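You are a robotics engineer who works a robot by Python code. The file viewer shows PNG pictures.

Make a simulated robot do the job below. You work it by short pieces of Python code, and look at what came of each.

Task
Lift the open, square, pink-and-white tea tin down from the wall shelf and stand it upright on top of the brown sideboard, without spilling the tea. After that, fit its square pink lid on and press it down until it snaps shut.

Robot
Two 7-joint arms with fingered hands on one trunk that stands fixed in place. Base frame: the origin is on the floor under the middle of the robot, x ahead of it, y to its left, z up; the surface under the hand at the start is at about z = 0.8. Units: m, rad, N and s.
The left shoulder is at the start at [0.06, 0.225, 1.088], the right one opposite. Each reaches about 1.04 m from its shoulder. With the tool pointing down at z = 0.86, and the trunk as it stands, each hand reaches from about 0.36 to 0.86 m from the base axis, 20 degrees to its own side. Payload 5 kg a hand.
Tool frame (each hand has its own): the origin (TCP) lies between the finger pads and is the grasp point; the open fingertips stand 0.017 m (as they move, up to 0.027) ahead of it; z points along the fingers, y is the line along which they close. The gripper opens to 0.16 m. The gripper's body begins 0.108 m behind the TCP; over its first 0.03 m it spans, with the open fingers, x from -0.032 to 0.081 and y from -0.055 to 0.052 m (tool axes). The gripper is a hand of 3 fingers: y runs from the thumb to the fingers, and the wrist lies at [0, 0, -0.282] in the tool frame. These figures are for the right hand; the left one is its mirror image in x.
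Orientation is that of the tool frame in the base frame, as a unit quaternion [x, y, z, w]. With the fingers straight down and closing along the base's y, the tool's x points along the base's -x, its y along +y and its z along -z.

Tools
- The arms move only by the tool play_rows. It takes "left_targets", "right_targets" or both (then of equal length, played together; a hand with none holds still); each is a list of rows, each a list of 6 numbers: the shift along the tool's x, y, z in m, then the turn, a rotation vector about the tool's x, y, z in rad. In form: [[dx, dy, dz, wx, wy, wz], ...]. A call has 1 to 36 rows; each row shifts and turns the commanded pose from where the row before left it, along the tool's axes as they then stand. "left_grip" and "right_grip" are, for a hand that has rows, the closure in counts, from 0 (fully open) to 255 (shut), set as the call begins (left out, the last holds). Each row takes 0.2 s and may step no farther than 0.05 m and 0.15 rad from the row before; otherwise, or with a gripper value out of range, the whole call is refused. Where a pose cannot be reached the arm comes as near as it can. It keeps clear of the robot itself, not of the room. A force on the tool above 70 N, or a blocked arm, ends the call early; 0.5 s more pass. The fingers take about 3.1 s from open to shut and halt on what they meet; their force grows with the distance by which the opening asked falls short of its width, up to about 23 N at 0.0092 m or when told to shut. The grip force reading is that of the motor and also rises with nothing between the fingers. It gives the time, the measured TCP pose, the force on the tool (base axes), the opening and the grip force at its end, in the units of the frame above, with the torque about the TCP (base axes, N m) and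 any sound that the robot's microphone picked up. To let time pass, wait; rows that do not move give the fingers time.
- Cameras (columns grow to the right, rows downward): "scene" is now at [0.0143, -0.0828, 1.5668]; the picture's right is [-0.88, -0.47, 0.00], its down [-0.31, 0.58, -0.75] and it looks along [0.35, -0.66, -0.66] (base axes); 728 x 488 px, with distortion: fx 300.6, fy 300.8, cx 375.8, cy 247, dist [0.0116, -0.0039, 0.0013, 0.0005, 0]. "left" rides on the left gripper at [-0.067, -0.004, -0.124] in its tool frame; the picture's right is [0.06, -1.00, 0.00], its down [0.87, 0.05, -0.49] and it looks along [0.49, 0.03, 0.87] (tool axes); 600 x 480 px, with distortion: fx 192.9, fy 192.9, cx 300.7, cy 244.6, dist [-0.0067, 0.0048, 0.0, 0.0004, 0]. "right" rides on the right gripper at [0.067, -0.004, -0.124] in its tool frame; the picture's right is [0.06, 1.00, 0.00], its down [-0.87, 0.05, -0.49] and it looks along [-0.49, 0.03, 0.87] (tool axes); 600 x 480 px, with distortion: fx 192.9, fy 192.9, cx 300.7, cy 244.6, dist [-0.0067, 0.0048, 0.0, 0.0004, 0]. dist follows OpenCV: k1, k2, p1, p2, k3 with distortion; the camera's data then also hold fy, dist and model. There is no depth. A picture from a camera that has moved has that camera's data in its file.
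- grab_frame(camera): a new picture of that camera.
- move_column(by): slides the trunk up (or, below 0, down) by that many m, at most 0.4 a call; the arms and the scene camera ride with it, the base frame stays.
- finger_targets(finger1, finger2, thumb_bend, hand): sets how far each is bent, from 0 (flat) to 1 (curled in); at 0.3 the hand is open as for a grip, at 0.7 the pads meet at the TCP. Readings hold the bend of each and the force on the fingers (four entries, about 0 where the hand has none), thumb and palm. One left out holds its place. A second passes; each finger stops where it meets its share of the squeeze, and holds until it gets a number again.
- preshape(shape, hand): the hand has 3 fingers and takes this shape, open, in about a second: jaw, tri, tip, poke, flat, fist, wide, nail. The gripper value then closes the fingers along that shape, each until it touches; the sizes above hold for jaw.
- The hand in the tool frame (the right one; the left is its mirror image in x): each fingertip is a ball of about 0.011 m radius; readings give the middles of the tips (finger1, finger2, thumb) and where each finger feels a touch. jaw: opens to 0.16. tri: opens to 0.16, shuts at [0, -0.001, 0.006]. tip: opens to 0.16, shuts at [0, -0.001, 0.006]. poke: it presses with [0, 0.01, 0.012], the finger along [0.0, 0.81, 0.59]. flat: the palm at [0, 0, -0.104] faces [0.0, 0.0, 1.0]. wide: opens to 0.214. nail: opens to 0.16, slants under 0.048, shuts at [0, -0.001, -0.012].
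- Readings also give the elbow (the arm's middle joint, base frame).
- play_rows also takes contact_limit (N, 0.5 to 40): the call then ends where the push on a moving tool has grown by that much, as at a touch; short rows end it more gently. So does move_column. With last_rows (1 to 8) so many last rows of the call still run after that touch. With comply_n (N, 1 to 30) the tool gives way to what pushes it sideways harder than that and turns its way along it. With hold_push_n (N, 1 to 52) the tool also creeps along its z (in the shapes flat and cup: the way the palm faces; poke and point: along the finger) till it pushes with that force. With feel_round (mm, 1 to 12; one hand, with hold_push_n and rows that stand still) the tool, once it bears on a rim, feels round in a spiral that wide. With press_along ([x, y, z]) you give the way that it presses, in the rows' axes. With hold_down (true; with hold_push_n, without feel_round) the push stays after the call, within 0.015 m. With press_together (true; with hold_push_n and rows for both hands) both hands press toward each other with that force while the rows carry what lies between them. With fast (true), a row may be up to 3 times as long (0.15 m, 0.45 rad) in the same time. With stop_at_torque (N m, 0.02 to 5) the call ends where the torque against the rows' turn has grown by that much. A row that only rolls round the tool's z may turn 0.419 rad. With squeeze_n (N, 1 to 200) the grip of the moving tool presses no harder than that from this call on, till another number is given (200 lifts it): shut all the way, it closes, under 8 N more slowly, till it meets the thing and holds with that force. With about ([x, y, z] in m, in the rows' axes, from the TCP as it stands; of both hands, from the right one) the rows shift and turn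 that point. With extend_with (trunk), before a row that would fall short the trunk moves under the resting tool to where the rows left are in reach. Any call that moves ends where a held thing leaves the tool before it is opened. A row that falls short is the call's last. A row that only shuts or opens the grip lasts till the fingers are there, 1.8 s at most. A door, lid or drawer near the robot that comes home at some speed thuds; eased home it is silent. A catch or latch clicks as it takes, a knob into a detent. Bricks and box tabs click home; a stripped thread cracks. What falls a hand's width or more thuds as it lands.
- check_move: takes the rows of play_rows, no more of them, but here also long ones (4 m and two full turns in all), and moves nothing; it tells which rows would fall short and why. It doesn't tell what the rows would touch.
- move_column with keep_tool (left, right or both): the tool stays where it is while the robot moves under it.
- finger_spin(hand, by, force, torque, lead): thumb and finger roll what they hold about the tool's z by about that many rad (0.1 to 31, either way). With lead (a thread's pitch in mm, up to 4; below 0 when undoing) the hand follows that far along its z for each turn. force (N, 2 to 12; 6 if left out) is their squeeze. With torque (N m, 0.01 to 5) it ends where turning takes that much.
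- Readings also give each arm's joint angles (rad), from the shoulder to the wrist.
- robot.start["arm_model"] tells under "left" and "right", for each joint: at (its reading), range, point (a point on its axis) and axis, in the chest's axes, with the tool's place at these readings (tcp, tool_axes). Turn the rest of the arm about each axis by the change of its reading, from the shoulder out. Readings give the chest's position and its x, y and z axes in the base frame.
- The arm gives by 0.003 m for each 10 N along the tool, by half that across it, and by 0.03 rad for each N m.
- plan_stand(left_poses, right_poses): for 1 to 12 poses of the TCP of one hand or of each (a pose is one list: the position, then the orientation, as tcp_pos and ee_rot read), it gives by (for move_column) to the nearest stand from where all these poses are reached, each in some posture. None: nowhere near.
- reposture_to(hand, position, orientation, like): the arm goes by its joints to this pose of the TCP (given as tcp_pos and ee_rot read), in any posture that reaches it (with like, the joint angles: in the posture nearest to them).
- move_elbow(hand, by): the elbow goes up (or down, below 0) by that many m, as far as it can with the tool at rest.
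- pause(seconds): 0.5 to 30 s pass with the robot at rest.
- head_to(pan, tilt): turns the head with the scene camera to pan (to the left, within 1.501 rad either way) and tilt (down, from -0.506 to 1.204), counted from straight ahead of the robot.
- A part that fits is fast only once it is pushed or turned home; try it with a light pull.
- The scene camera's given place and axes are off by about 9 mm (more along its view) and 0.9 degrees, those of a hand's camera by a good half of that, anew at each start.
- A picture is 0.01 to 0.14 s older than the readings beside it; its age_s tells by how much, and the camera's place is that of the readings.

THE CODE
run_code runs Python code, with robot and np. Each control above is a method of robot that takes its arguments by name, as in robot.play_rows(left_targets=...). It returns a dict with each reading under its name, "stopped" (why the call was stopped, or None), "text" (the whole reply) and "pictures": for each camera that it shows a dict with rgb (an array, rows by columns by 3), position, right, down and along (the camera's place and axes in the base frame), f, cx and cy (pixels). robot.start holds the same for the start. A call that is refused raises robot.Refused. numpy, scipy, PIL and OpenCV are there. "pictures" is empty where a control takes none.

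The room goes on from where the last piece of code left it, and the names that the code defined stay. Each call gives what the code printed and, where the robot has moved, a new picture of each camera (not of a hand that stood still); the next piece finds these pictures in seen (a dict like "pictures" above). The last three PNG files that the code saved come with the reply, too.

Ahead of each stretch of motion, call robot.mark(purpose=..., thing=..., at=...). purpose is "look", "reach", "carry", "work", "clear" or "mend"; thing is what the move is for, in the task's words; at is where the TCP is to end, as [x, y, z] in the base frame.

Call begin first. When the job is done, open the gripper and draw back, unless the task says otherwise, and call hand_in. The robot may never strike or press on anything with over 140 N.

Request:
begin()

```text
The code runs in /workdir/runs/start0.
t: 0.0
left_tcp_pos: [0.4893, 0.2245, 1.3718]
left_ee_rot: [-0.001, 1.0, -0.001, -0.001]
left_wrist_force: [0.2, -1.0, -0.2]
left_moment: [0.0, -0.01, 0.0]
left_gripper_width: 0.1599
left_grip_force: 0.0
left_shape: jaw
left_bend: [0.3, 0.3, 0.3]
left_finger forces: [0.0, 0.0, 0.0, 0.0, 0.0, 0.1]
left_fingertips: [[-0.0149, 0.0907, 0.0067], [0.0149, 0.0907, 0.0056], [0.0003, -0.0922, 0.0045]]
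left_joint angles: [-0.649, 0.305, -0.363, 0.927, -1.421, 2.724, 0.6]
left_elbow: [0.1903, 0.2748, 1.4658]
right_tcp_pos: [0.0685, -0.5633, 1.4038]
right_ee_rot: [0.0, 1.0, 0.0, 0.0]
right_wrist_force: [0.8, 0.1, -0.8]
right_moment: [-0.02, 0.03, 0.02]
right_gripper_width: 0.16
right_grip_force: 0.1
right_shape: jaw
right_bend: [0.3, 0.3, 0.3]
right_finger forces: [0.0, 0.0, 0.0, 0.1, 0.0, 0.1]
right_fingertips: [[0.0149, 0.0908, 0.0066], [-0.0152, 0.0896, 0.0071], [0.0002, -0.0917, 0.0055]]
right_joint angles: [1.691, -0.347, 0.061, 1.093, -1.192, 2.801, 1.873]
right_elbow: [0.0739, -0.2682, 1.4883]
trunk travel left (down, up): [-0.476, 0.114]
chest position: [0.0004, -0.0007, 1.0879]
chest axes: [[1.0, 0.0, 0.0], [0.0, 1.0, 0.0], [0.0, 0.0, 1.0]]
head pan, tilt: [-1.08, 0.719]
at 0 s; pictures: scene, right, left
```

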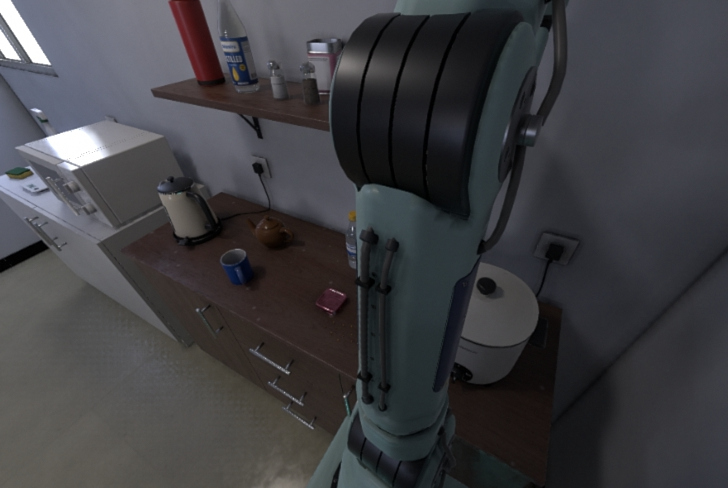

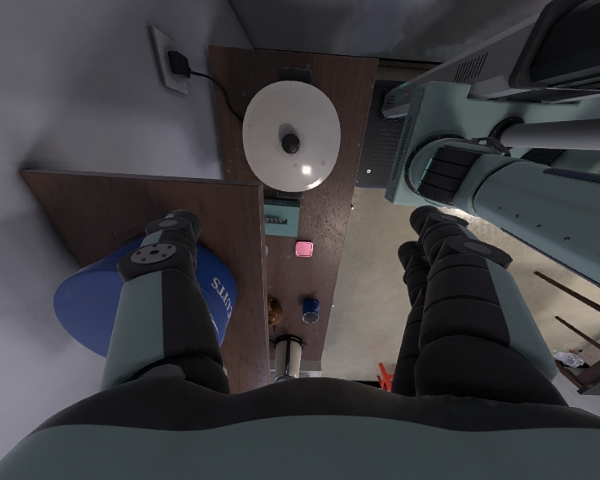

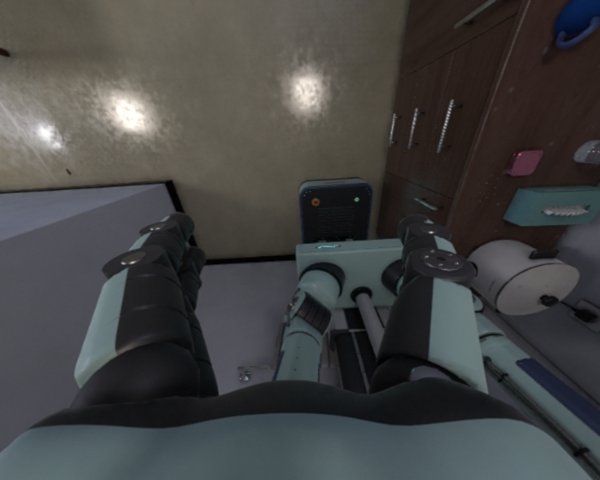

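```python
import numpy as np, cv2
from PIL import Image
S=robot.start
print(S.keys())
for k,p in S['pictures'].items():
    print(k,{a:(b if a!='rgb' else b.shape) for a,b in p.items()})
print(S['arm_model'])
def crop(p,box,name,s=4):
    im=Image.fromarray(p['rgb'] if isinstance(p,dict) else p).crop(box)
    im=im.resize((im.width*s,im.height*s),Image.BICUBIC); im.save(name)
crop(S['pictures']['scene'],(140,0,400,170),'a.png',4)
crop(S['pictures']['scene'],(140,150,400,350),'b.png',4)
crop(S['pictures']['right'],(170,130,400,400),'c.png',4)
```

```text
dict_keys(['stopped', 'text', 't', 'left_tcp_pos', 'left_ee_rot', 'left_wrist_force', 'left_moment', 'left_gripper_width', 'left_grip_force', 'left_shape', 'left_bend', 'left_finger forces', 'left_fingertips', 'left_joint angles', 'left_elbow', 'right_tcp_pos', 'right_ee_rot', 'right_wrist_force', 'right_moment', 'right_gripper_width', 'right_grip_force', 'right_shape', 'right_bend', 'right_finger forces', 'right_fingertips', 'right_joint angles', 'right_elbow', 'trunk travel left (down, up)', 'chest position', 'chest axes', 'head pan, tilt', 'pictures', 'arm_model'])
scene {'position': array([ 0.0143, -0.0828,  1.5668]), 'right': array([-0.8823, -0.4707,  0.    ]), 'down': array([-0.31  ,  0.5809, -0.7526]), 'along': array([ 0.3543, -0.664 , -0.6584]), 'f': 300.6, 'cx': 375.8, 'cy': 247.0, 'fy': 300.8, 'dist': array([ 0.0116, -0.0039,  0.0013,  0.0005,  0.    ]), 'model': 'radial', 'age_s': 0.023, 'rgb': (488, 728, 3)}
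right {'position': array([ 1.200e-03, -5.667e-01,  1.528e+00]), 'right': array([-0.0623,  0.9981,  0.0015]), 'down': array([0.8686, 0.0535, 0.4928]), 'along': array([ 0.4917,  0.032 , -0.8702]), 'f': 192.9, 'cx': 300.7, 'cy': 244.6, 'fy': 192.9, 'dist': array([-0.0067,  0.0048,  0.    ,  0.0004,  0.    ]), 'model': 'radial', 'age_s': 0.048, 'rgb': (480, 600, 3)}
left {'position': array([0.5564, 0.2201, 1.4956]), 'right': array([-6.170e-02, -9.981e-01,  5.000e-04]), 'down': array([-0.87  ,  0.0541,  0.4902]), 'along': array([-0.4893,  0.0298, -0.8716]), 'f': 192.9, 'cx': 300.7, 'cy': 244.6, 'fy': 192.9, 'dist': array([-0.0067,  0.0048,  0.    ,  0.0004,  0.    ]), 'model': 'radial', 'age_s': 0.038, 'rgb': (480, 600, 3)}
{'left': {'at': [-0.65014, 0.30491, -0.36268, 0.9266, -1.4214, 2.72394, 0.5997], 'range': [[-2.25147, 2.25147], [-1.46608, 2.05949], [-2.56563, 2.56563], [0.03491, 2.56563], [-2.86234, 2.86234], [-2.86234, 2.86234], [-3.00197, 3.00197]], 'point': [[0.06, 0.1663, -0.1604], [0.06, 0.2249, 0.0001], [0.0888, 0.2437, 0.1156], [0.1919, 0.2746, 0.3782], [0.2776, 0.2674, 0.4613], [0.4897, 0.225, 0.5659], [0.4897, 0.2249, 0.4959]], 'axis': [[0.0, 0.3429, 0.9394], [0.6053, 0.7478, -0.273], [-0.2389, -0.1565, -0.9584], [0.2964, 0.9281, -0.2254], [-0.8829, 0.1763, -0.4353], [-0.7153, 0.4887, 0.4996], [0.0002, 0.0016, 1.0]], 'slides': [False, False, False, False, False, False, False], 'tcp': [0.4896, 0.2246, 0.2842], 'tool_axes': [[-1.0, -0.0011, 0.0002], [-0.0011, 1.0, -0.0016], [-0.0002, -0.0016, -1.0]]}, 'right': {'at': [1.69087, -0.34697, 0.06109, 1.09293, -1.19258, 2.80038, 1.87204], 'range': [[-2.25147, 2.25147], [-1.46608, 2.05949], [-2.56563, 2.56563], [0.03491, 2.56563], [-2.86234, 2.86234], [-2.86234, 2.86234], [-3.00197, 3.00197]], 'point': [[0.06, -0.1662,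 -0.1603], [0.06, -0.2248, 0.0001], [0.0649, -0.2254, 0.1205], [0.0743, -0.2658, 0.4013], [0.0735, -0.3487, 0.4875], [0.067, -0.5623, 0.5972], [0.067, -0.5623, 0.5272]], 'axis': [[0.0, 0.3429, -0.9394], [0.9928, -0.1126, -0.0411], [0.0407, -0.0054, 0.9992], [0.9978, -0.0517, -0.0409], [-0.0273, -0.8893, 0.4566], [0.2571, -0.827, -0.4999], [0.0004, -0.0002, -1.0]], 'slides': [False, False, False, False, False, False, False], 'tcp': [0.0671, -0.5624, 0.3155], 'tool_axes': [[-1.0, 0.0001, -0.0004], [0.0001, 1.0, -0.0002], [0.0004, -0.0002, -1.0]]}}
at 0 s; pictures: a.png, b.png, c.png
```

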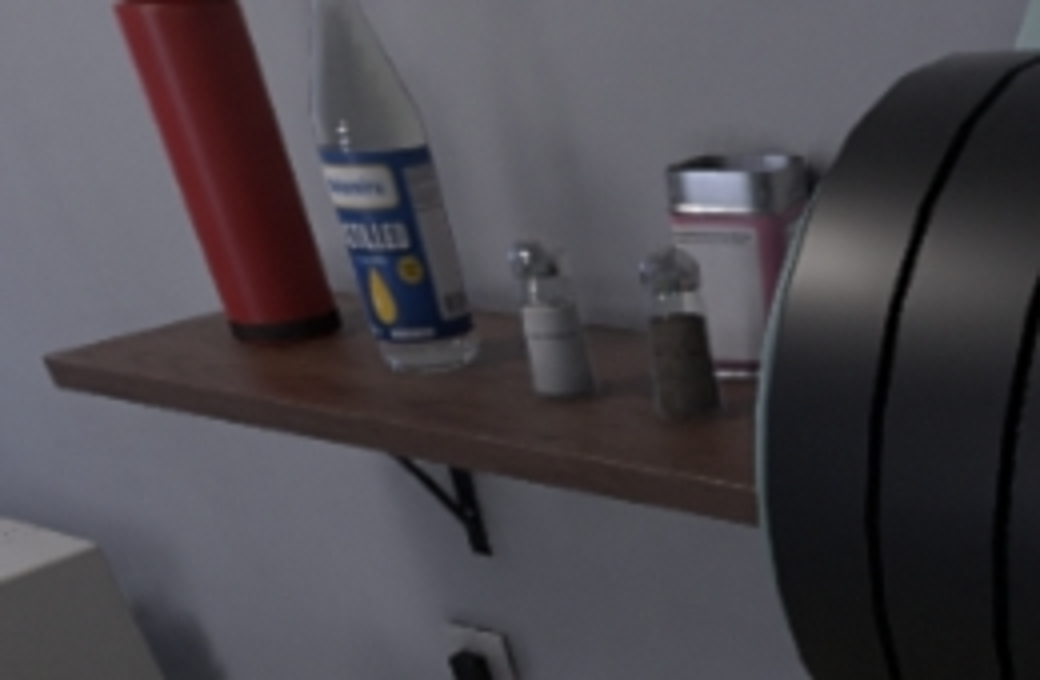

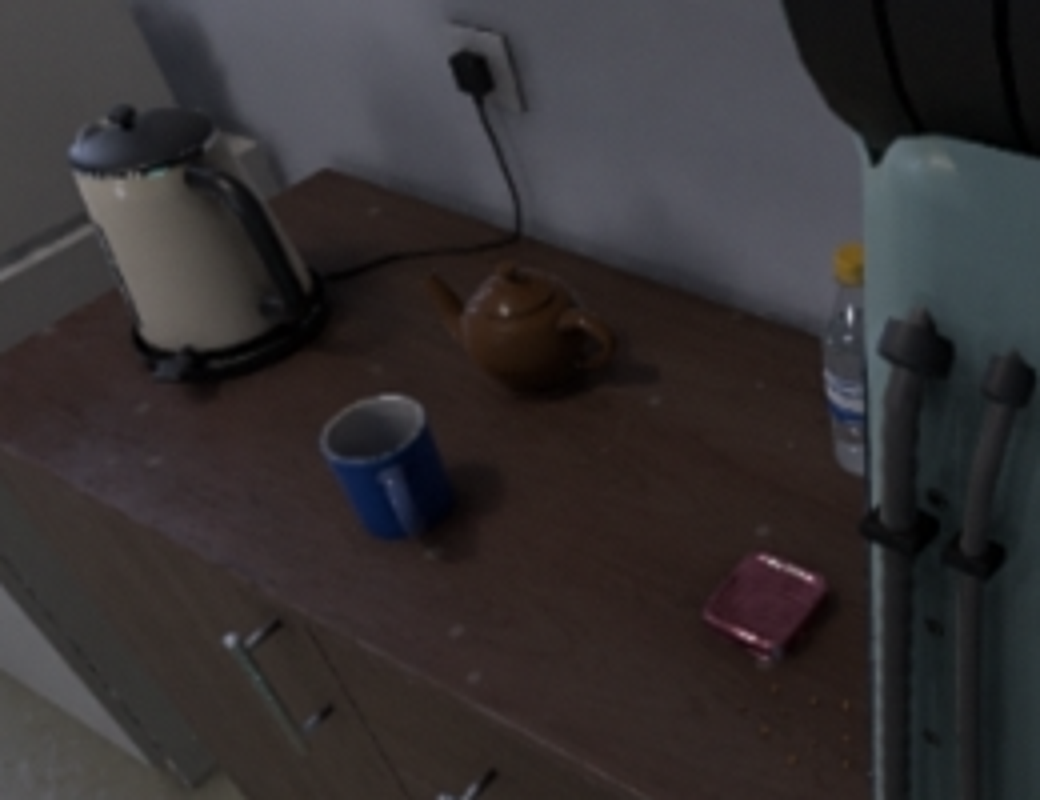

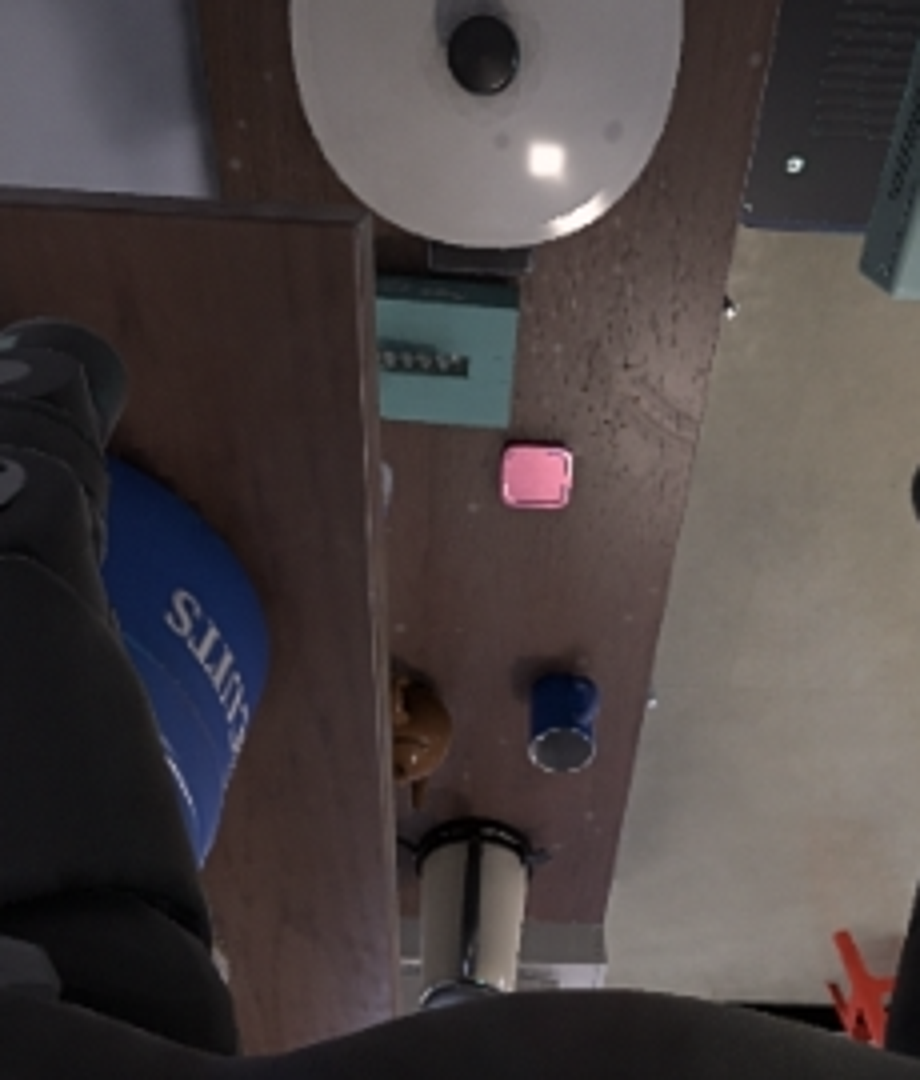

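```python
from scipy.spatial.transform import Rotation as Rot
def Kd(p):
    return np.array([[p['f'],0,p['cx']],[0,p.get('fy',p['f']),p['cy']],[0,0,1.]]), np.array(p.get('dist',np.zeros(5)),float)
def Rm(p):
    R=np.stack([p['right'],p['down'],p['along']],1).astype(float)
    U,_,V=np.linalg.svd(R); return U@V
def ray(p,uv):
    K,d=Kd(p)
    n=cv2.undistortPoints(np.array([[uv]],float),K,d)[0,0]
    v=Rm(p)@np.array([n[0],n[1],1.]); return np.array(p['position'],float), v/np.linalg.norm(v)
def proj(p,X):
    K,d=Kd(p); X=np.atleast_2d(X).astype(float)
    c=(X-p['position'])@Rm(p)
    uv,_=cv2.projectPoints(c,np.zeros(3),np.zeros(3),K,d); return uv[:,0]
def tri(obs):
    A=np.zeros((3,3));b=np.zeros(3);rs=[]
    for p,uv in obs:
        o,v=ray(p,uv);M=np.eye(3)-np.outer(v,v);A+=M;b+=M@o;rs.append((o,M))
    X=np.linalg.solve(A,b); return X,[round(float(np.linalg.norm(M@(X-o))),4) for o,M in rs]
def onz(p,uv,z):
    o,v=ray(p,uv); return o+v*(z-o[2])/v[2]
def onax(p,uv,ax,val):
    o,v=ray(p,uv); return o+v*(val-o[ax])/v[ax]
np.set_printoptions(precision=4,suppress=True)
P0=S['pictures']
crop(P0['left'],(440,0,600,330),'a.png',4)
print('lid',tri([(P0['scene'],(331.5,300)),(P0['right'],(304.3,249)),(P0['left'],(526,162))]))
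print('mug rim',tri([(P0['scene'],(233.5,257)),(P0['right'],(310.4,317.3))]))
```

```text
lid (array([ 0.4288, -0.5336,  0.8068]), [0.0201, 0.0104, 0.0126])
mug rim (array([ 0.7223, -0.4767,  0.9273]), [0.0029, 0.0029])
at 0 s; pictures: a.png
```

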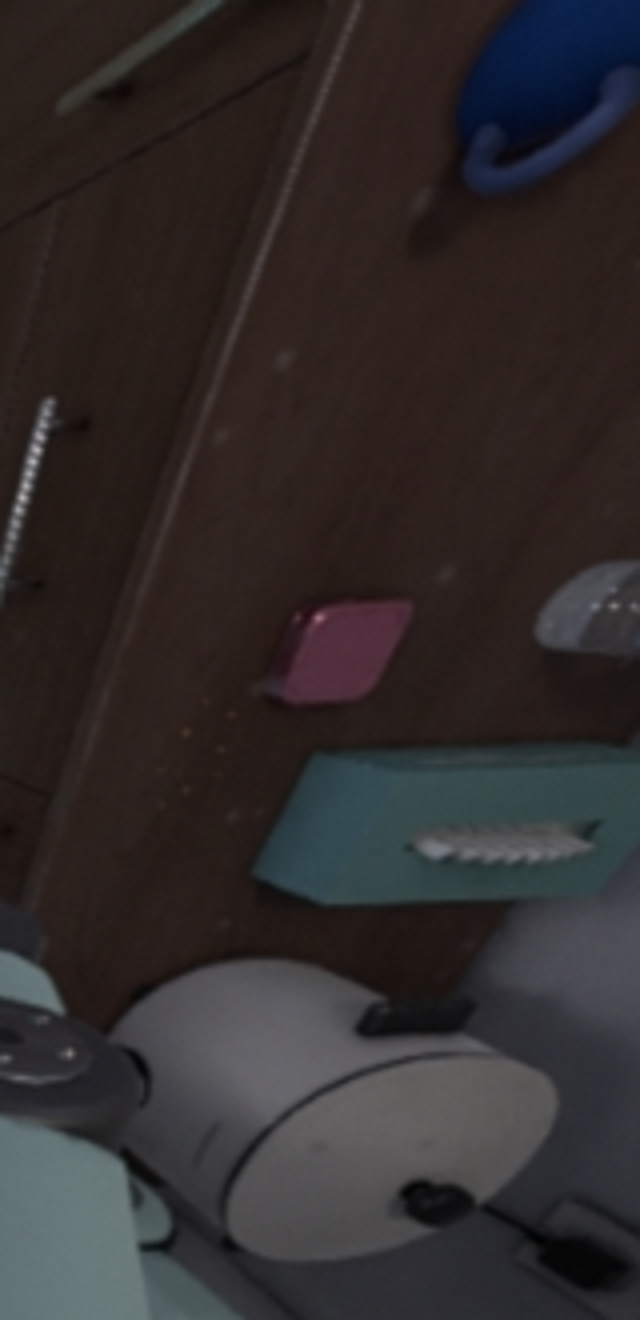

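```python
def plane(p,a,b):
    o,v=ray(p,a);_,w=ray(p,b);n=np.cross(v,w);n/=np.linalg.norm(n);return n,n@o
def line2(pl1,pl2,xs):
    for x in xs:
        A=np.array([pl1[0],pl2[0],[1,0,0]]);print(np.linalg.solve(A,[pl1[1],pl2[1],x]))
sc,rc,lc=P0['scene'],P0['right'],P0['left']
print('shelf front edge')
line2(plane(sc,(140+47/4,358/4),(140+755/4,485/4)),plane(rc,(170+362/4,130+225/4),(170+392/4,130+960/4)),[0,0.4,0.9])
print('sideboard front edge')
line2(plane(sc,(140+5/4,150+445/4),(140+640/4,150+790/4)),plane(rc,(170+770/4,130+50/4),(170+610/4,130+900/4)),[0,0.4,0.9])
line2(plane(lc,(440+358/4,5/4),(440+90/4,720/4)),plane(rc,(170+770/4,130+50/4),(170+610/4,130+900/4)),[0,0.4,0.9])
for z in (1.28,1.3,1.32):
    print(z,'tin base',onz(sc,(140+735/4,378/4),z),'pepper',onz(sc,(140+688/4,408/4),z),'salt',onz(sc,(140+563/4,390/4),z), 'shelf near corner',onz(rc,(261,185),z),onz(rc,(21,171),z))
```

```text
shelf front edge
[ 0.     -0.5985  1.3598]
[ 0.4    -0.5993  1.3536]
[ 0.9    -0.6003  1.3459]
sideboard front edge
[ 0.     -0.3667  0.8292]
[ 0.4    -0.3658  0.8363]
[ 0.9    -0.3645  0.8451]
[ 0.     -0.3503  0.7718]
[ 0.4    -0.3501  0.7816]
[ 0.9    -0.3498  0.7938]
1.28 tin base [ 0.7013 -0.9901  1.28  ] pepper [ 0.6838 -0.9009  1.28  ] salt [ 0.8067 -0.8923  1.28  ] shelf near corner [ 0.0584 -0.6128  1.28  ] [ 0.0603 -0.9005  1.28  ]
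1.3 tin base [ 0.6534 -0.9269  1.3   ] pepper [ 0.6371 -0.8438  1.3   ] salt [ 0.7514 -0.8359  1.3   ] shelf near corner [ 0.0538 -0.6091  1.3   ] [ 0.0556 -0.8736  1.3   ]
1.32 tin base [ 0.6055 -0.8636  1.32  ] pepper [ 0.5904 -0.7868  1.32  ] salt [ 0.6962 -0.7794  1.32  ] shelf near corner [ 0.0492 -0.6054  1.32  ] [ 0.0508 -0.8467  1.32  ]
at 0 s; pictures: none, as the robot has not moved
```

```python
robot.mark(purpose="look",thing="tea tin on the wall shelf",at=[0.0685,-0.5633,1.4038])
r=robot.head_to(pan=-0.62,tilt=0.45)
print(r['text'])
s1=robot.grab_frame(camera='scene')['pictures']['scene']
print({a:b for a,b in s1.items() if a!='rgb'})
```

```text
t: 1.3
left_tcp_pos: [0.4893, 0.2245, 1.3718]
left_ee_rot: [-0.001, 1.0, -0.001, -0.001]
left_wrist_force: [-0.7, -0.4, -0.1]
left_moment: [0.01, 0.0, -0.01]
left_gripper_width: 0.1599
left_grip_force: 0.0
left_shape: jaw
left_bend: [0.3, 0.3, 0.3]
left_finger forces: [0.0, 0.0, 0.0, 0.0, 0.0, 0.0]
left_fingertips: [[-0.0149, 0.0907, 0.0067], [0.0149, 0.0907, 0.0056], [0.0003, -0.0922, 0.0045]]
left_joint angles: [-0.649, 0.305, -0.363, 0.927, -1.421, 2.724, 0.6]
left_elbow: [0.1914, 0.2751, 1.4703]
right_tcp_pos: [0.0685, -0.5633, 1.4038]
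right_ee_rot: [0.0, 1.0, 0.0, 0.0]
right_wrist_force: [0.4, -0.1, -0.4]
right_moment: [-0.03, 0.01, -0.01]
right_gripper_width: 0.16
right_grip_force: 0.0
right_shape: jaw
right_bend: [0.3, 0.3, 0.3]
right_finger forces: [0.0, 0.1, 0.0, 0.0, 0.0, 0.0]
right_fingertips: [[0.0149, 0.0908, 0.0066], [-0.0152, 0.0896, 0.0071], [0.0002, -0.0917, 0.0055]]
right_joint angles: [1.691, -0.347, 0.061, 1.093, -1.192, 2.801, 1.873]
right_elbow: [0.0739, -0.2682, 1.4883]
trunk travel left (down, up): [-0.476, 0.114]
chest position: [0.0004, -0.0008, 1.0879]
chest axes: [[1.0, 0.0, 0.0], [0.0, 1.0, 0.0], [0.0, 0.0, 1.0]]
head pan, tilt: [-0.62, 0.45]
{'position': array([ 0.0542, -0.0602,  1.5934]), 'right': array([-0.5813, -0.8137,  0.    ]), 'down': array([-0.3544,  0.2532, -0.9002]), 'along': array([ 0.7325, -0.5232, -0.4355]), 'f': 300.6, 'cx': 375.8, 'cy': 247.0, 'fy': 300.8, 'dist': array([ 0.0116, -0.0039,  0.0013,  0.0005,  0.    ]), 'model': 'radial', 'age_s': 0.033}
at 1 s; pictures: scene
```

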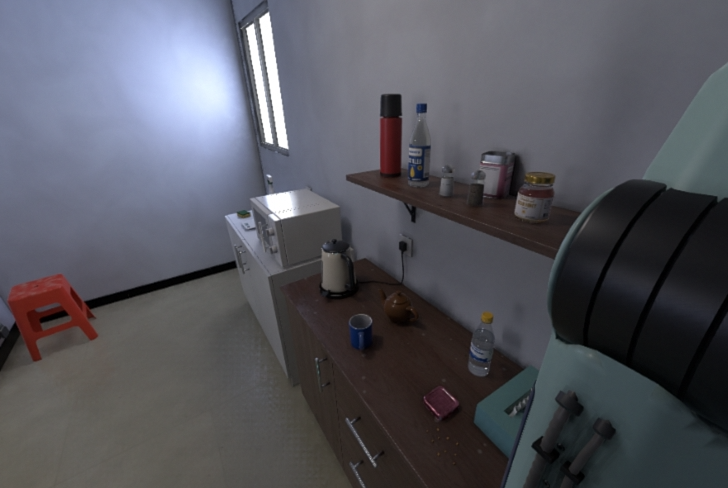

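```python
def avg(cam,n=6):
    fr=[robot.grab_frame(camera=cam)['pictures'][cam] for i in range(n)]
    p=dict(fr[-1]); p['rgb']=np.mean([f['rgb'].astype(float) for f in fr],0).round().astype(np.uint8); return p
def crop(p,box,name,s=4,g=0.7,grid=None,pts=None):
    a=p['rgb'] if isinstance(p,dict) else p
    a=(255*(a/255.)**g).astype(np.uint8)
    im=Image.fromarray(a).crop(box)
    im=np.array(im.resize((im.width*s,im.height*s),Image.BICUBIC))
    if grid:
        for x in range((box[0]//grid+1)*grid,box[2],grid):
            X=int((x-box[0]+.5)*s); cv2.line(im,(X,0),(X,8),(255,255,0),1); cv2.putText(im,str(x),(X-12,20),0,0.4,(255,255,0),1)
        for y in range((box[1]//grid+1)*grid,box[3],grid):
            Y=int((y-box[1]+.5)*s); cv2.line(im,(0,Y),(8,Y),(255,255,0),1); cv2.putText(im,str(y),(10,Y+4),0,0.4,(255,255,0),1)
    if pts is not None:
        for u,v in pts:
            cv2.circle(im,(int((u-box[0]+.5)*s),int((v-box[1]+.5)*s)),2,(0,255,0),-1)
    Image.fromarray(im).save(name)
s1=avg('scene')
crop(s1,(430,135,570,235),'a.png',8,grid=10)
crop(s1,(400,360,500,440),'b.png',10,grid=10)
crop(sc,(280,25,360,115),'c.png',10,grid=10)
```

```text
at 1 s; pictures: a.png, b.png, c.png
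```

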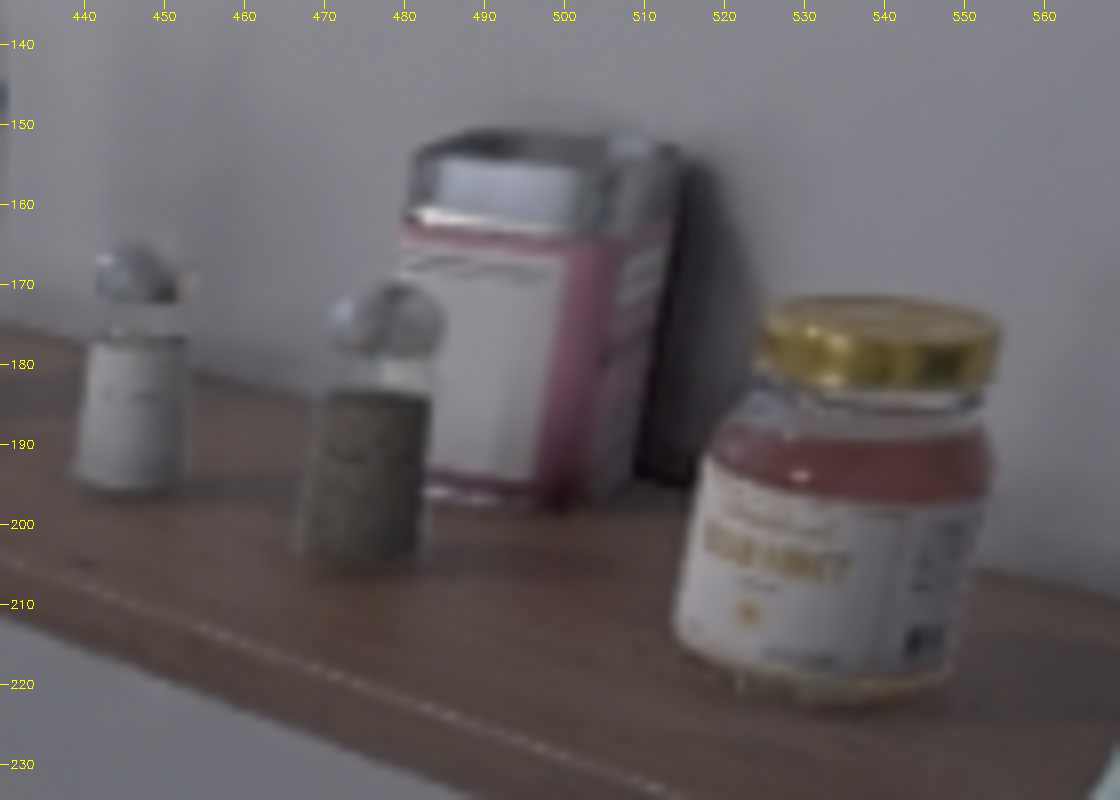

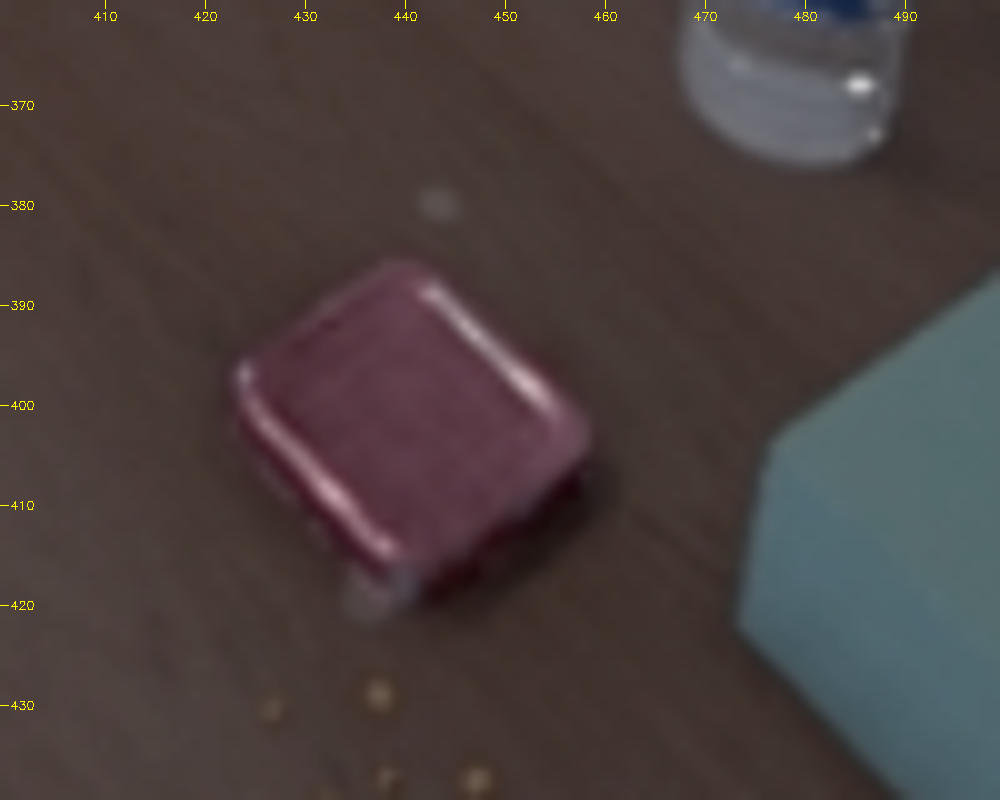

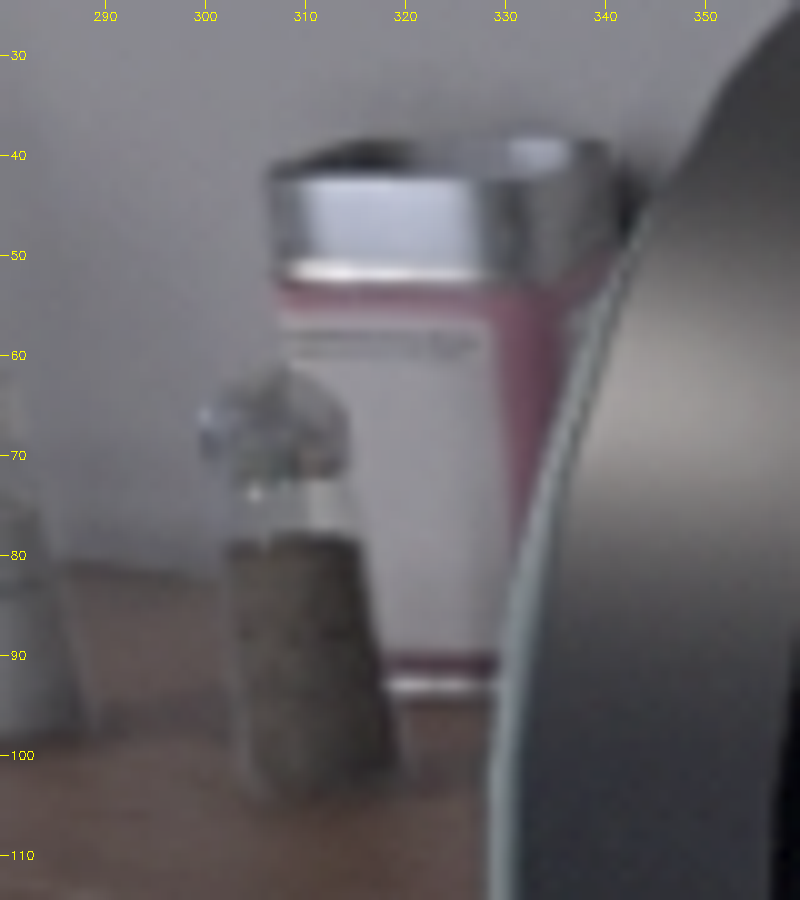

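```python
r0=avg('right'); l0=avg('left')
crop(s1,(275,230,545,470),'a.png',4,grid=20)
crop(r0,(250,180,370,380),'b.png',6,grid=10)
crop(l0,(460,0,600,240),'c.png',5,grid=10)
```

```text
at 1 s; pictures: a.png, b.png, c.png
```

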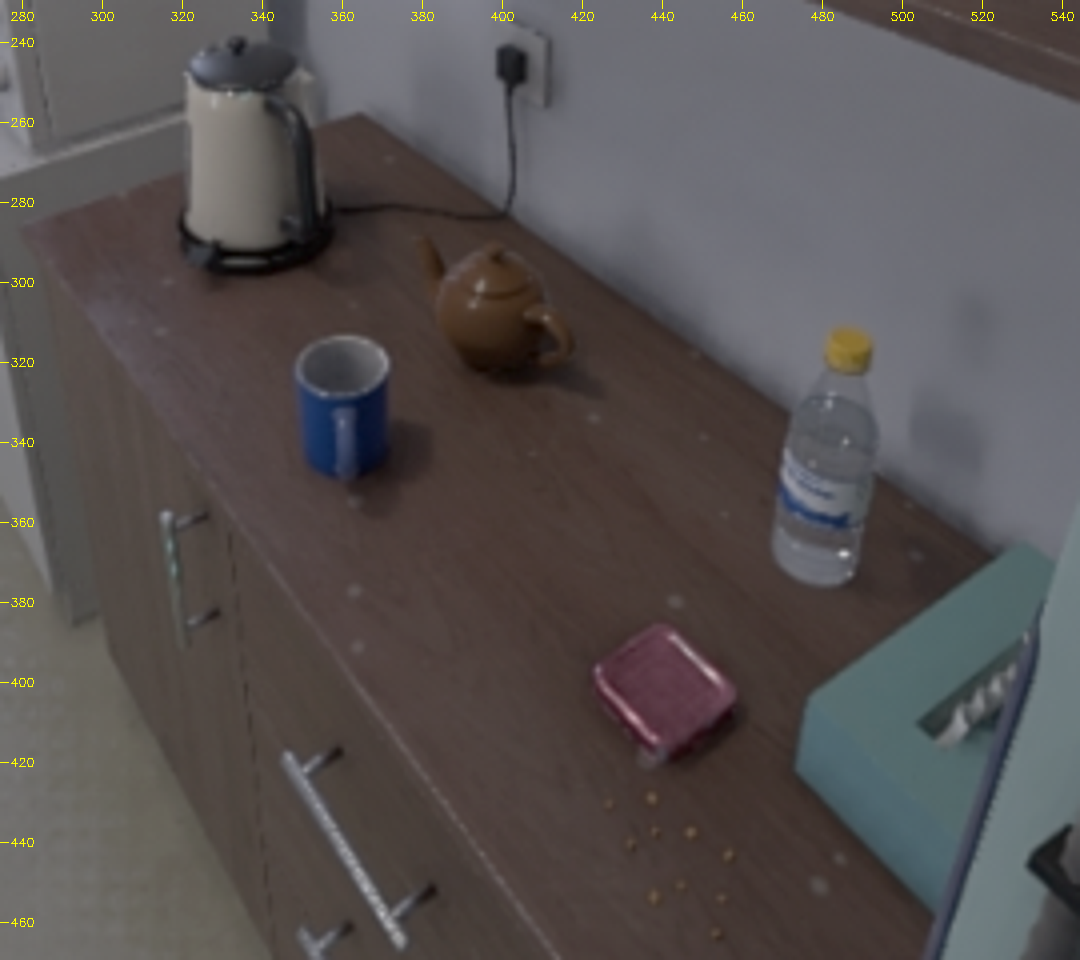

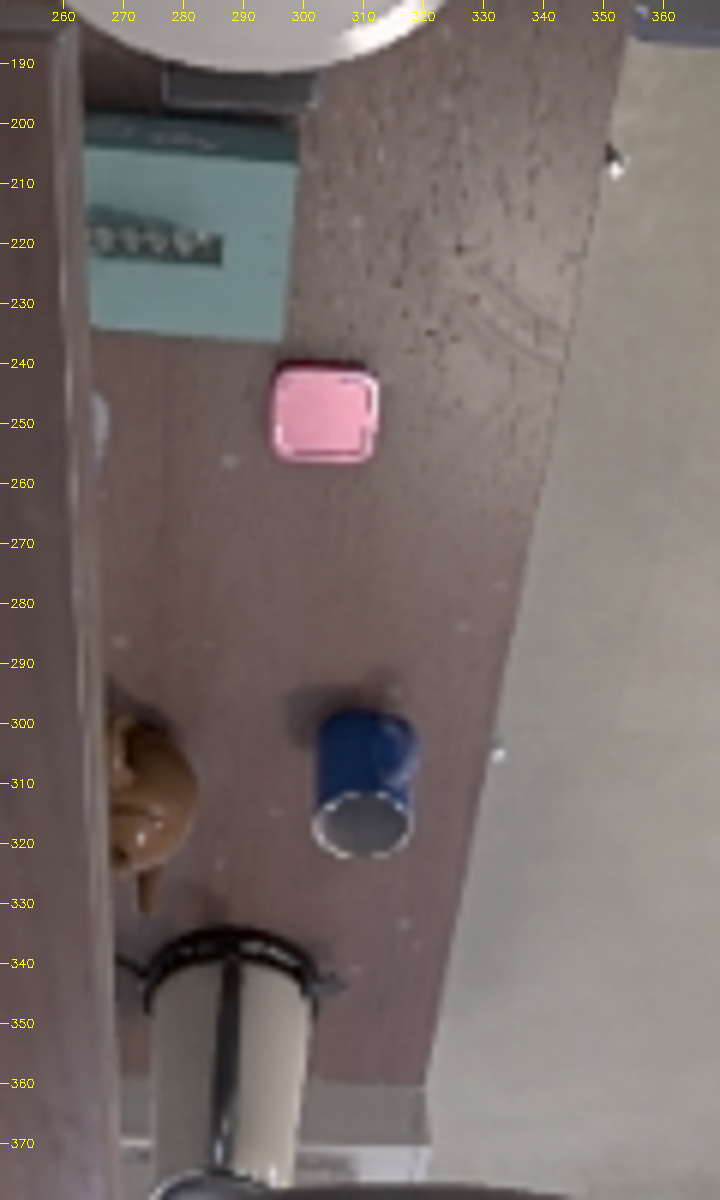

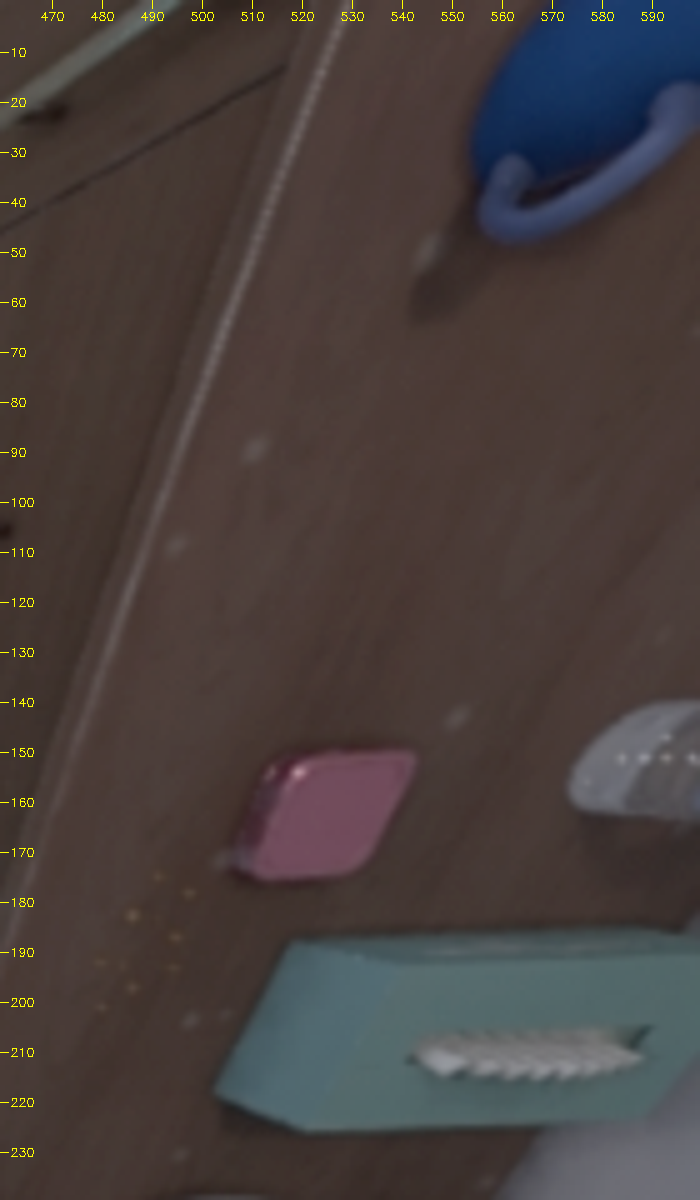

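```python
crop(sc,(110,160,370,380),'a.png',4,grid=20)
crop(r0,(0,20,400,400),'b.png',3,grid=20)
crop(s1,(335,85,595,265),'c.png',4,grid=20)
```

```text
at 1 s; pictures: a.png, b.png, c.png
```

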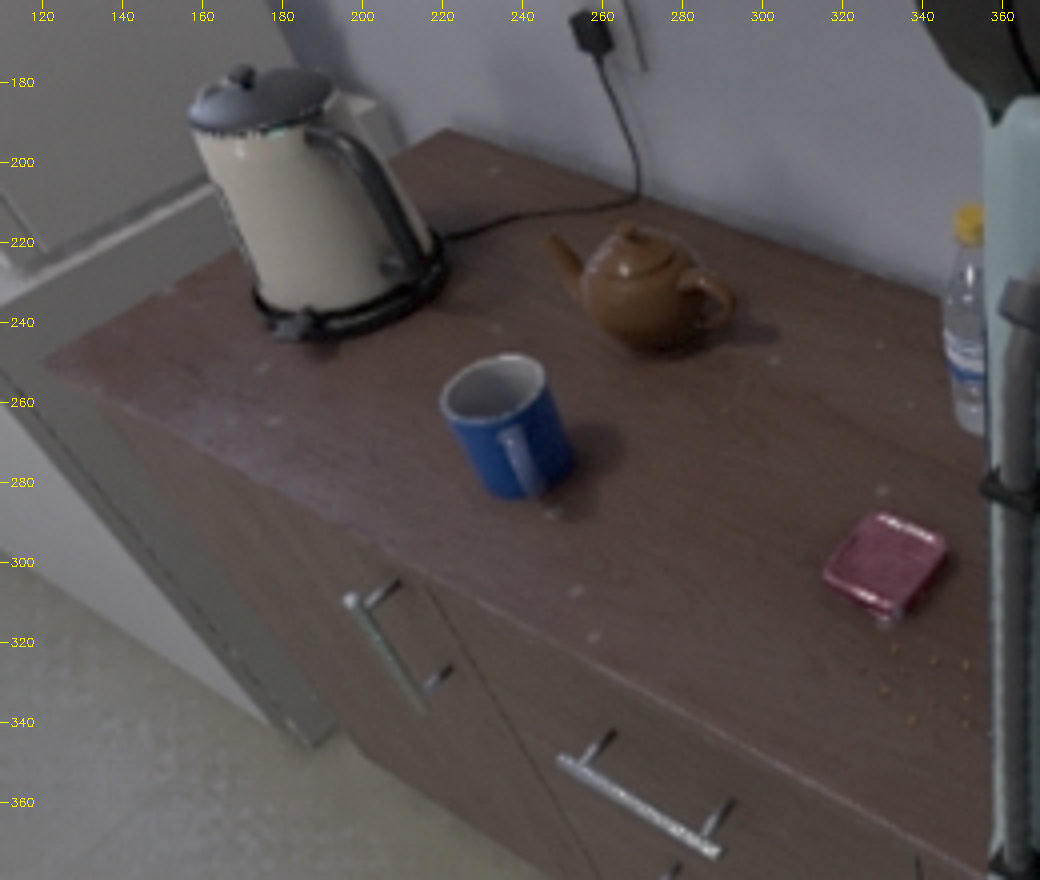

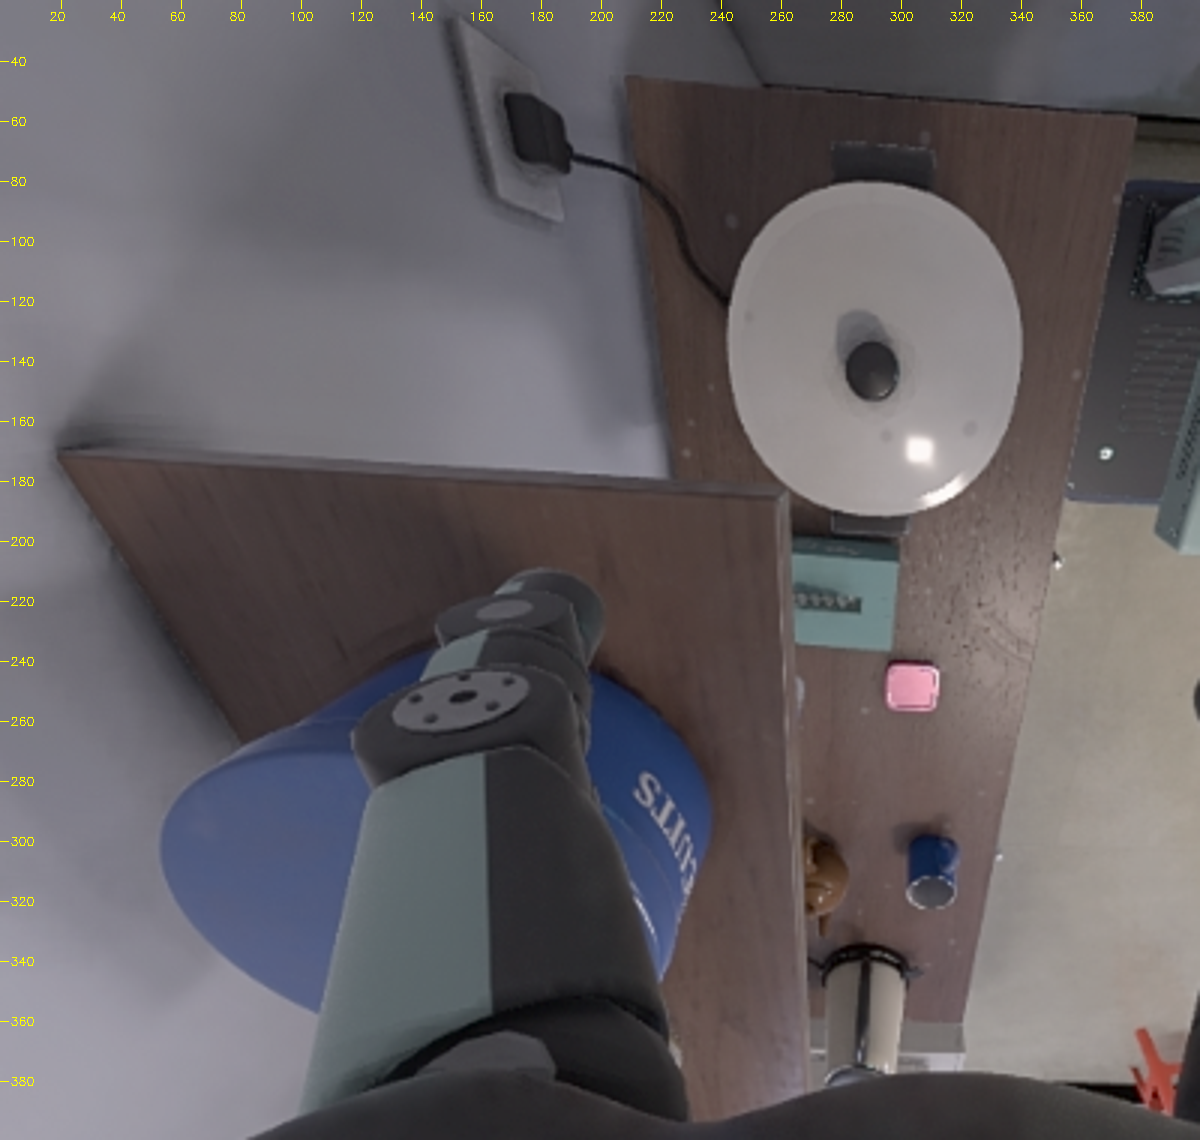

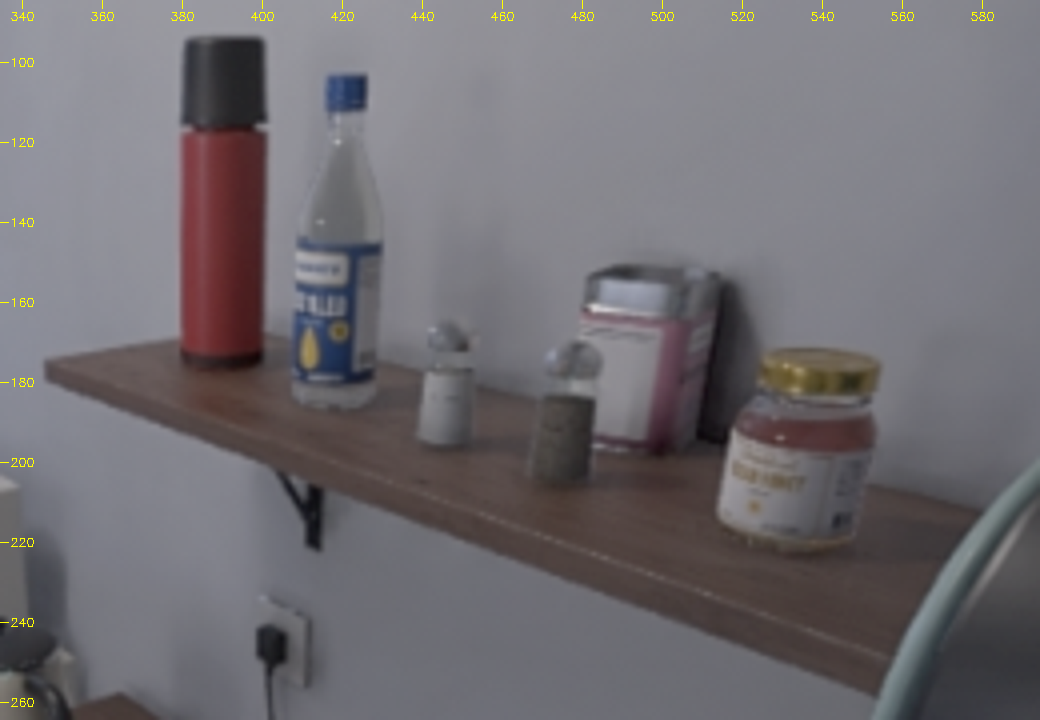

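```python
from scipy.optimize import least_squares
V={'s0':('scene',sc),'s1':('scene',s1),'r0':('right',r0),'l0':('left',l0)}
OBS=[]  # (view,name,uv,sigma)
def add(view,box,s,d,sig=0.5):
    for k,(X,Y) in d.items(): OBS.append((view,k,(box[0]+X/s-.5,box[1]+Y/s-.5),sig))
add('s1',(275,230),4,dict(TA=(676,601),TB=(354,591),TC=(357,647),TD=(353,502),TE=(593,418),TF=(820,885),TG=(161,331),TH=(167,282),lid=(665,685),mug=(343,365),tis1=(807,700),Ttis=(796,770),Tffc=(22,228),Tfbc=(361,113),hand=(167,516),spout=(424,238)))
add('s0',(110,160),4,dict(TA=(883,490),TB=(576,591),TC=(594,637),TD=(551,514),TE=(774,361),TG=(272,421),TH=(262,368),lid=(886,558),mug=(494,388),Tffc=(44,360),Tfbc=(446,128),hand=(350,600),spout=(550,238)))
add('r0',(250,180),6,dict(TA=(230,461),TB=(463,627),TC=(501,585),TD=(393,692),TE=(120,641),TG=(404,924),TH=(355,969),lid=(326,414),mug=(362,824),tis1=(283,342),tis2=(298,163),Tffc=(426,1087),hand=(499,750),spout=(149,908)))
add('l0',(460,0),5,dict(TA=(457,718),TB=(256,449),TC=(176,544),TD=(430,248),TF=(192,1019),lid=(333,815),Ttis=(292,942),tis1=(400,963),tis2=(308,1131)))
LIN=[] # (view,line,uv)
def addl(view,box,s,name,pts):
    for X,Y in pts: LIN.append((view,name,(box[0]+X/s-.5,box[1]+Y/s-.5)))
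addl('s1',(430,135),8,'shf',[(20,563),(680,797)]); addl('s1',(335,85),4,'shf',[(47,361),(880,660)])
addl('s0',(140,0),4,'shf',[(47,358),(755,485)])
addl('r0',(0,20),3,'shf',[(781,497),(797,900)])
addl('r0',(0,20),3,'shb',[(58,453),(238,740)])
addl('s1',(335,85),4,'shb',[(875,485),(975,509),(480,389),(180,338)])
addl('r0',(0,20),3,'sbf',[(1137,117)]); addl('r0',(250,180),6,'sbf',[(426,1087),(572,340)])
addl('s1',(275,230),4,'sbf',[(556,955),(22,228),(400,745)])
addl('s0',(110,160),4,'sbf',[(985,875),(640,686)])
addl('l0',(460,0),5,'sbf',[(338,10),(75,750)])
addl('r0',(0,20),3,'sbb',[(627,76),(672,470)])
addl('s1',(275,230),4,'sbb',[(361,113),(990,552)])
def corr(p,e):
    q=dict(p);R=Rm(p);R2=R@Rot.from_rotvec(e[3:]).as_matrix()
    q['position']=np.array(p['position'])+R@e[:3];q['right'],q['down'],q['along']=R2.T;return q
def BA(verbose=True):
    names=sorted({o[1] for o in OBS}); X0=[]
    for n in names:
        ob=[(V[o[0]][1],o[2]) for o in OBS if o[1]==n]
        X0.append(onz(*ob[0],0.81) if n[0]=='T' else tri(ob)[0])
    cams=['scene','right','left']
    x0=np.r_[np.zeros(18),0.81,1.34,-0.6,-0.82,-0.36,-0.82,0,np.ravel(X0)]
    def res(x,det=False):
        E={c:x[6*i:6*i+6] for i,c in enumerate(cams)}
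        zT,zS,ysf,ysb,yf,yb,yaw=x[18:25]; X=x[25:].reshape(-1,3)
        C={k:corr(p,E[c]) for k,(c,p) in V.items()}
        r=[];D=[]
        for v,n,uv,sg in OBS:
            e=(proj(C[v],X[names.index(n)])[0]-uv); r+=list(e/sg); D.append((v,n,e.round(1)))
        for i,n in enumerate(names):
            if n[0]=='T': r.append((X[i,2]-zT)/0.0005)
            if n[0]=='S': r.append((X[i,2]-zS)/0.0005)
        L=dict(shf=(ysf,zS),shb=(ysb,zS),sbf=(yf,zT),sbb=(yb,zT)); d=np.array([np.cos(yaw),np.sin(yaw),0])
        for v,n,uv in LIN:
            o,w=ray(C[v],uv); nn=np.cross(d,np.array([0,*L[n]])-o); nn/=np.linalg.norm(nn)
            e=nn@w*C[v]['f']; r.append(e/0.8); D.append((v,n,round(e,1)))
        r.append((ysb-yb)/0.015)
        for c in cams:
            k=1 if c=='scene' else .55
            r+=list(E[c][:3]/(k*np.array([.005,.005,.008])))+list(E[c][3:]/(k*0.0095))
        return (D,E,dict(zip(names,X)),C) if det else np.array(r)
    s=least_squares(res,x0,loss='soft_l1',f_scale=2)
    D,E,X,C=res(s.x,True)
    cov=np.linalg.inv(s.jac.T@s.jac); sd=np.sqrt(np.diag(cov))
    if verbose:
        print('cost',s.cost,'zT,zS,ysf,ysb,yf,yb,yaw',s.x[18:25],sd[18:25]);print(E)
        print([d for d in D if np.abs(d[2]).max()>1]);
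        for i,n in enumerate(names): print(n,X[n],sd[25+3*i:28+3*i])
    return E,X,C,s.x[18:25]
E,X,C,G=BA()
```

```text
cost 30.62081168990099 zT,zS,ysf,ysb,yf,yb,yaw [ 0.7957  1.3267 -0.6072 -0.8422 -0.3596 -0.8373  0.0001] [0.0063 0.0045 0.003  0.0064 0.0033 0.0061 0.0041]
{'scene': array([ 0.0003,  0.0144,  0.0115, -0.0056, -0.0177,  0.0084]), 'right': array([-0.0011,  0.0015,  0.0009, -0.0027, -0.0031,  0.0017]), 'left': array([ 0.0008,  0.0014, -0.0044, -0.0011,  0.0063,  0.0066])}
[('s1', 'shb', np.float64(5.8))]
TA [ 0.4826 -0.5977  0.7958] [0.0042 0.0046 0.0063]
TB [ 0.6343 -0.4012  0.7958] [0.0046 0.0036 0.0063]
TC [ 0.591  -0.3761  0.7957] [0.0043 0.0034 0.0063]
TD [ 0.7122 -0.4501  0.7957] [0.0052 0.0041 0.0063]
TE [ 0.6681 -0.6841  0.7957] [0.0055 0.0055 0.0063]
TF [ 0.2864 -0.5174  0.7957] [0.0034 0.0041 0.0063]
TG [ 1.0199 -0.4123  0.7957] [0.0075 0.0045 0.0063]
TH [ 1.094  -0.4538  0.7957] [0.0082 0.0049 0.0063]
Tfbc [ 1.2942 -0.8356  0.7957] [0.0111 0.008  0.0063]
Tffc [ 1.2924 -0.3628  0.7958] [0.0097 0.0049 0.0063]
Ttis [ 0.3418 -0.564   0.7957] [0.0036 0.0044 0.0063]
hand [ 0.8477 -0.3331  0.7334] [0.0084 0.0041 0.0088]
lid [ 0.4301 -0.5301  0.8119] [0.0039 0.0042 0.0064]
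mug [ 0.767  -0.4784  0.8902] [0.0068 0.0045 0.0068]
spout [ 0.8885 -0.6517  0.8856] [0.0085 0.006  0.0072]
tis1 [ 0.3435 -0.5634  0.8655] [0.0036 0.0042 0.0061]
tis2 [ 0.2243 -0.5603  0.8686] [0.0034 0.004  0.0061]
at 1 s; pictures: none, as the robot has not moved
```

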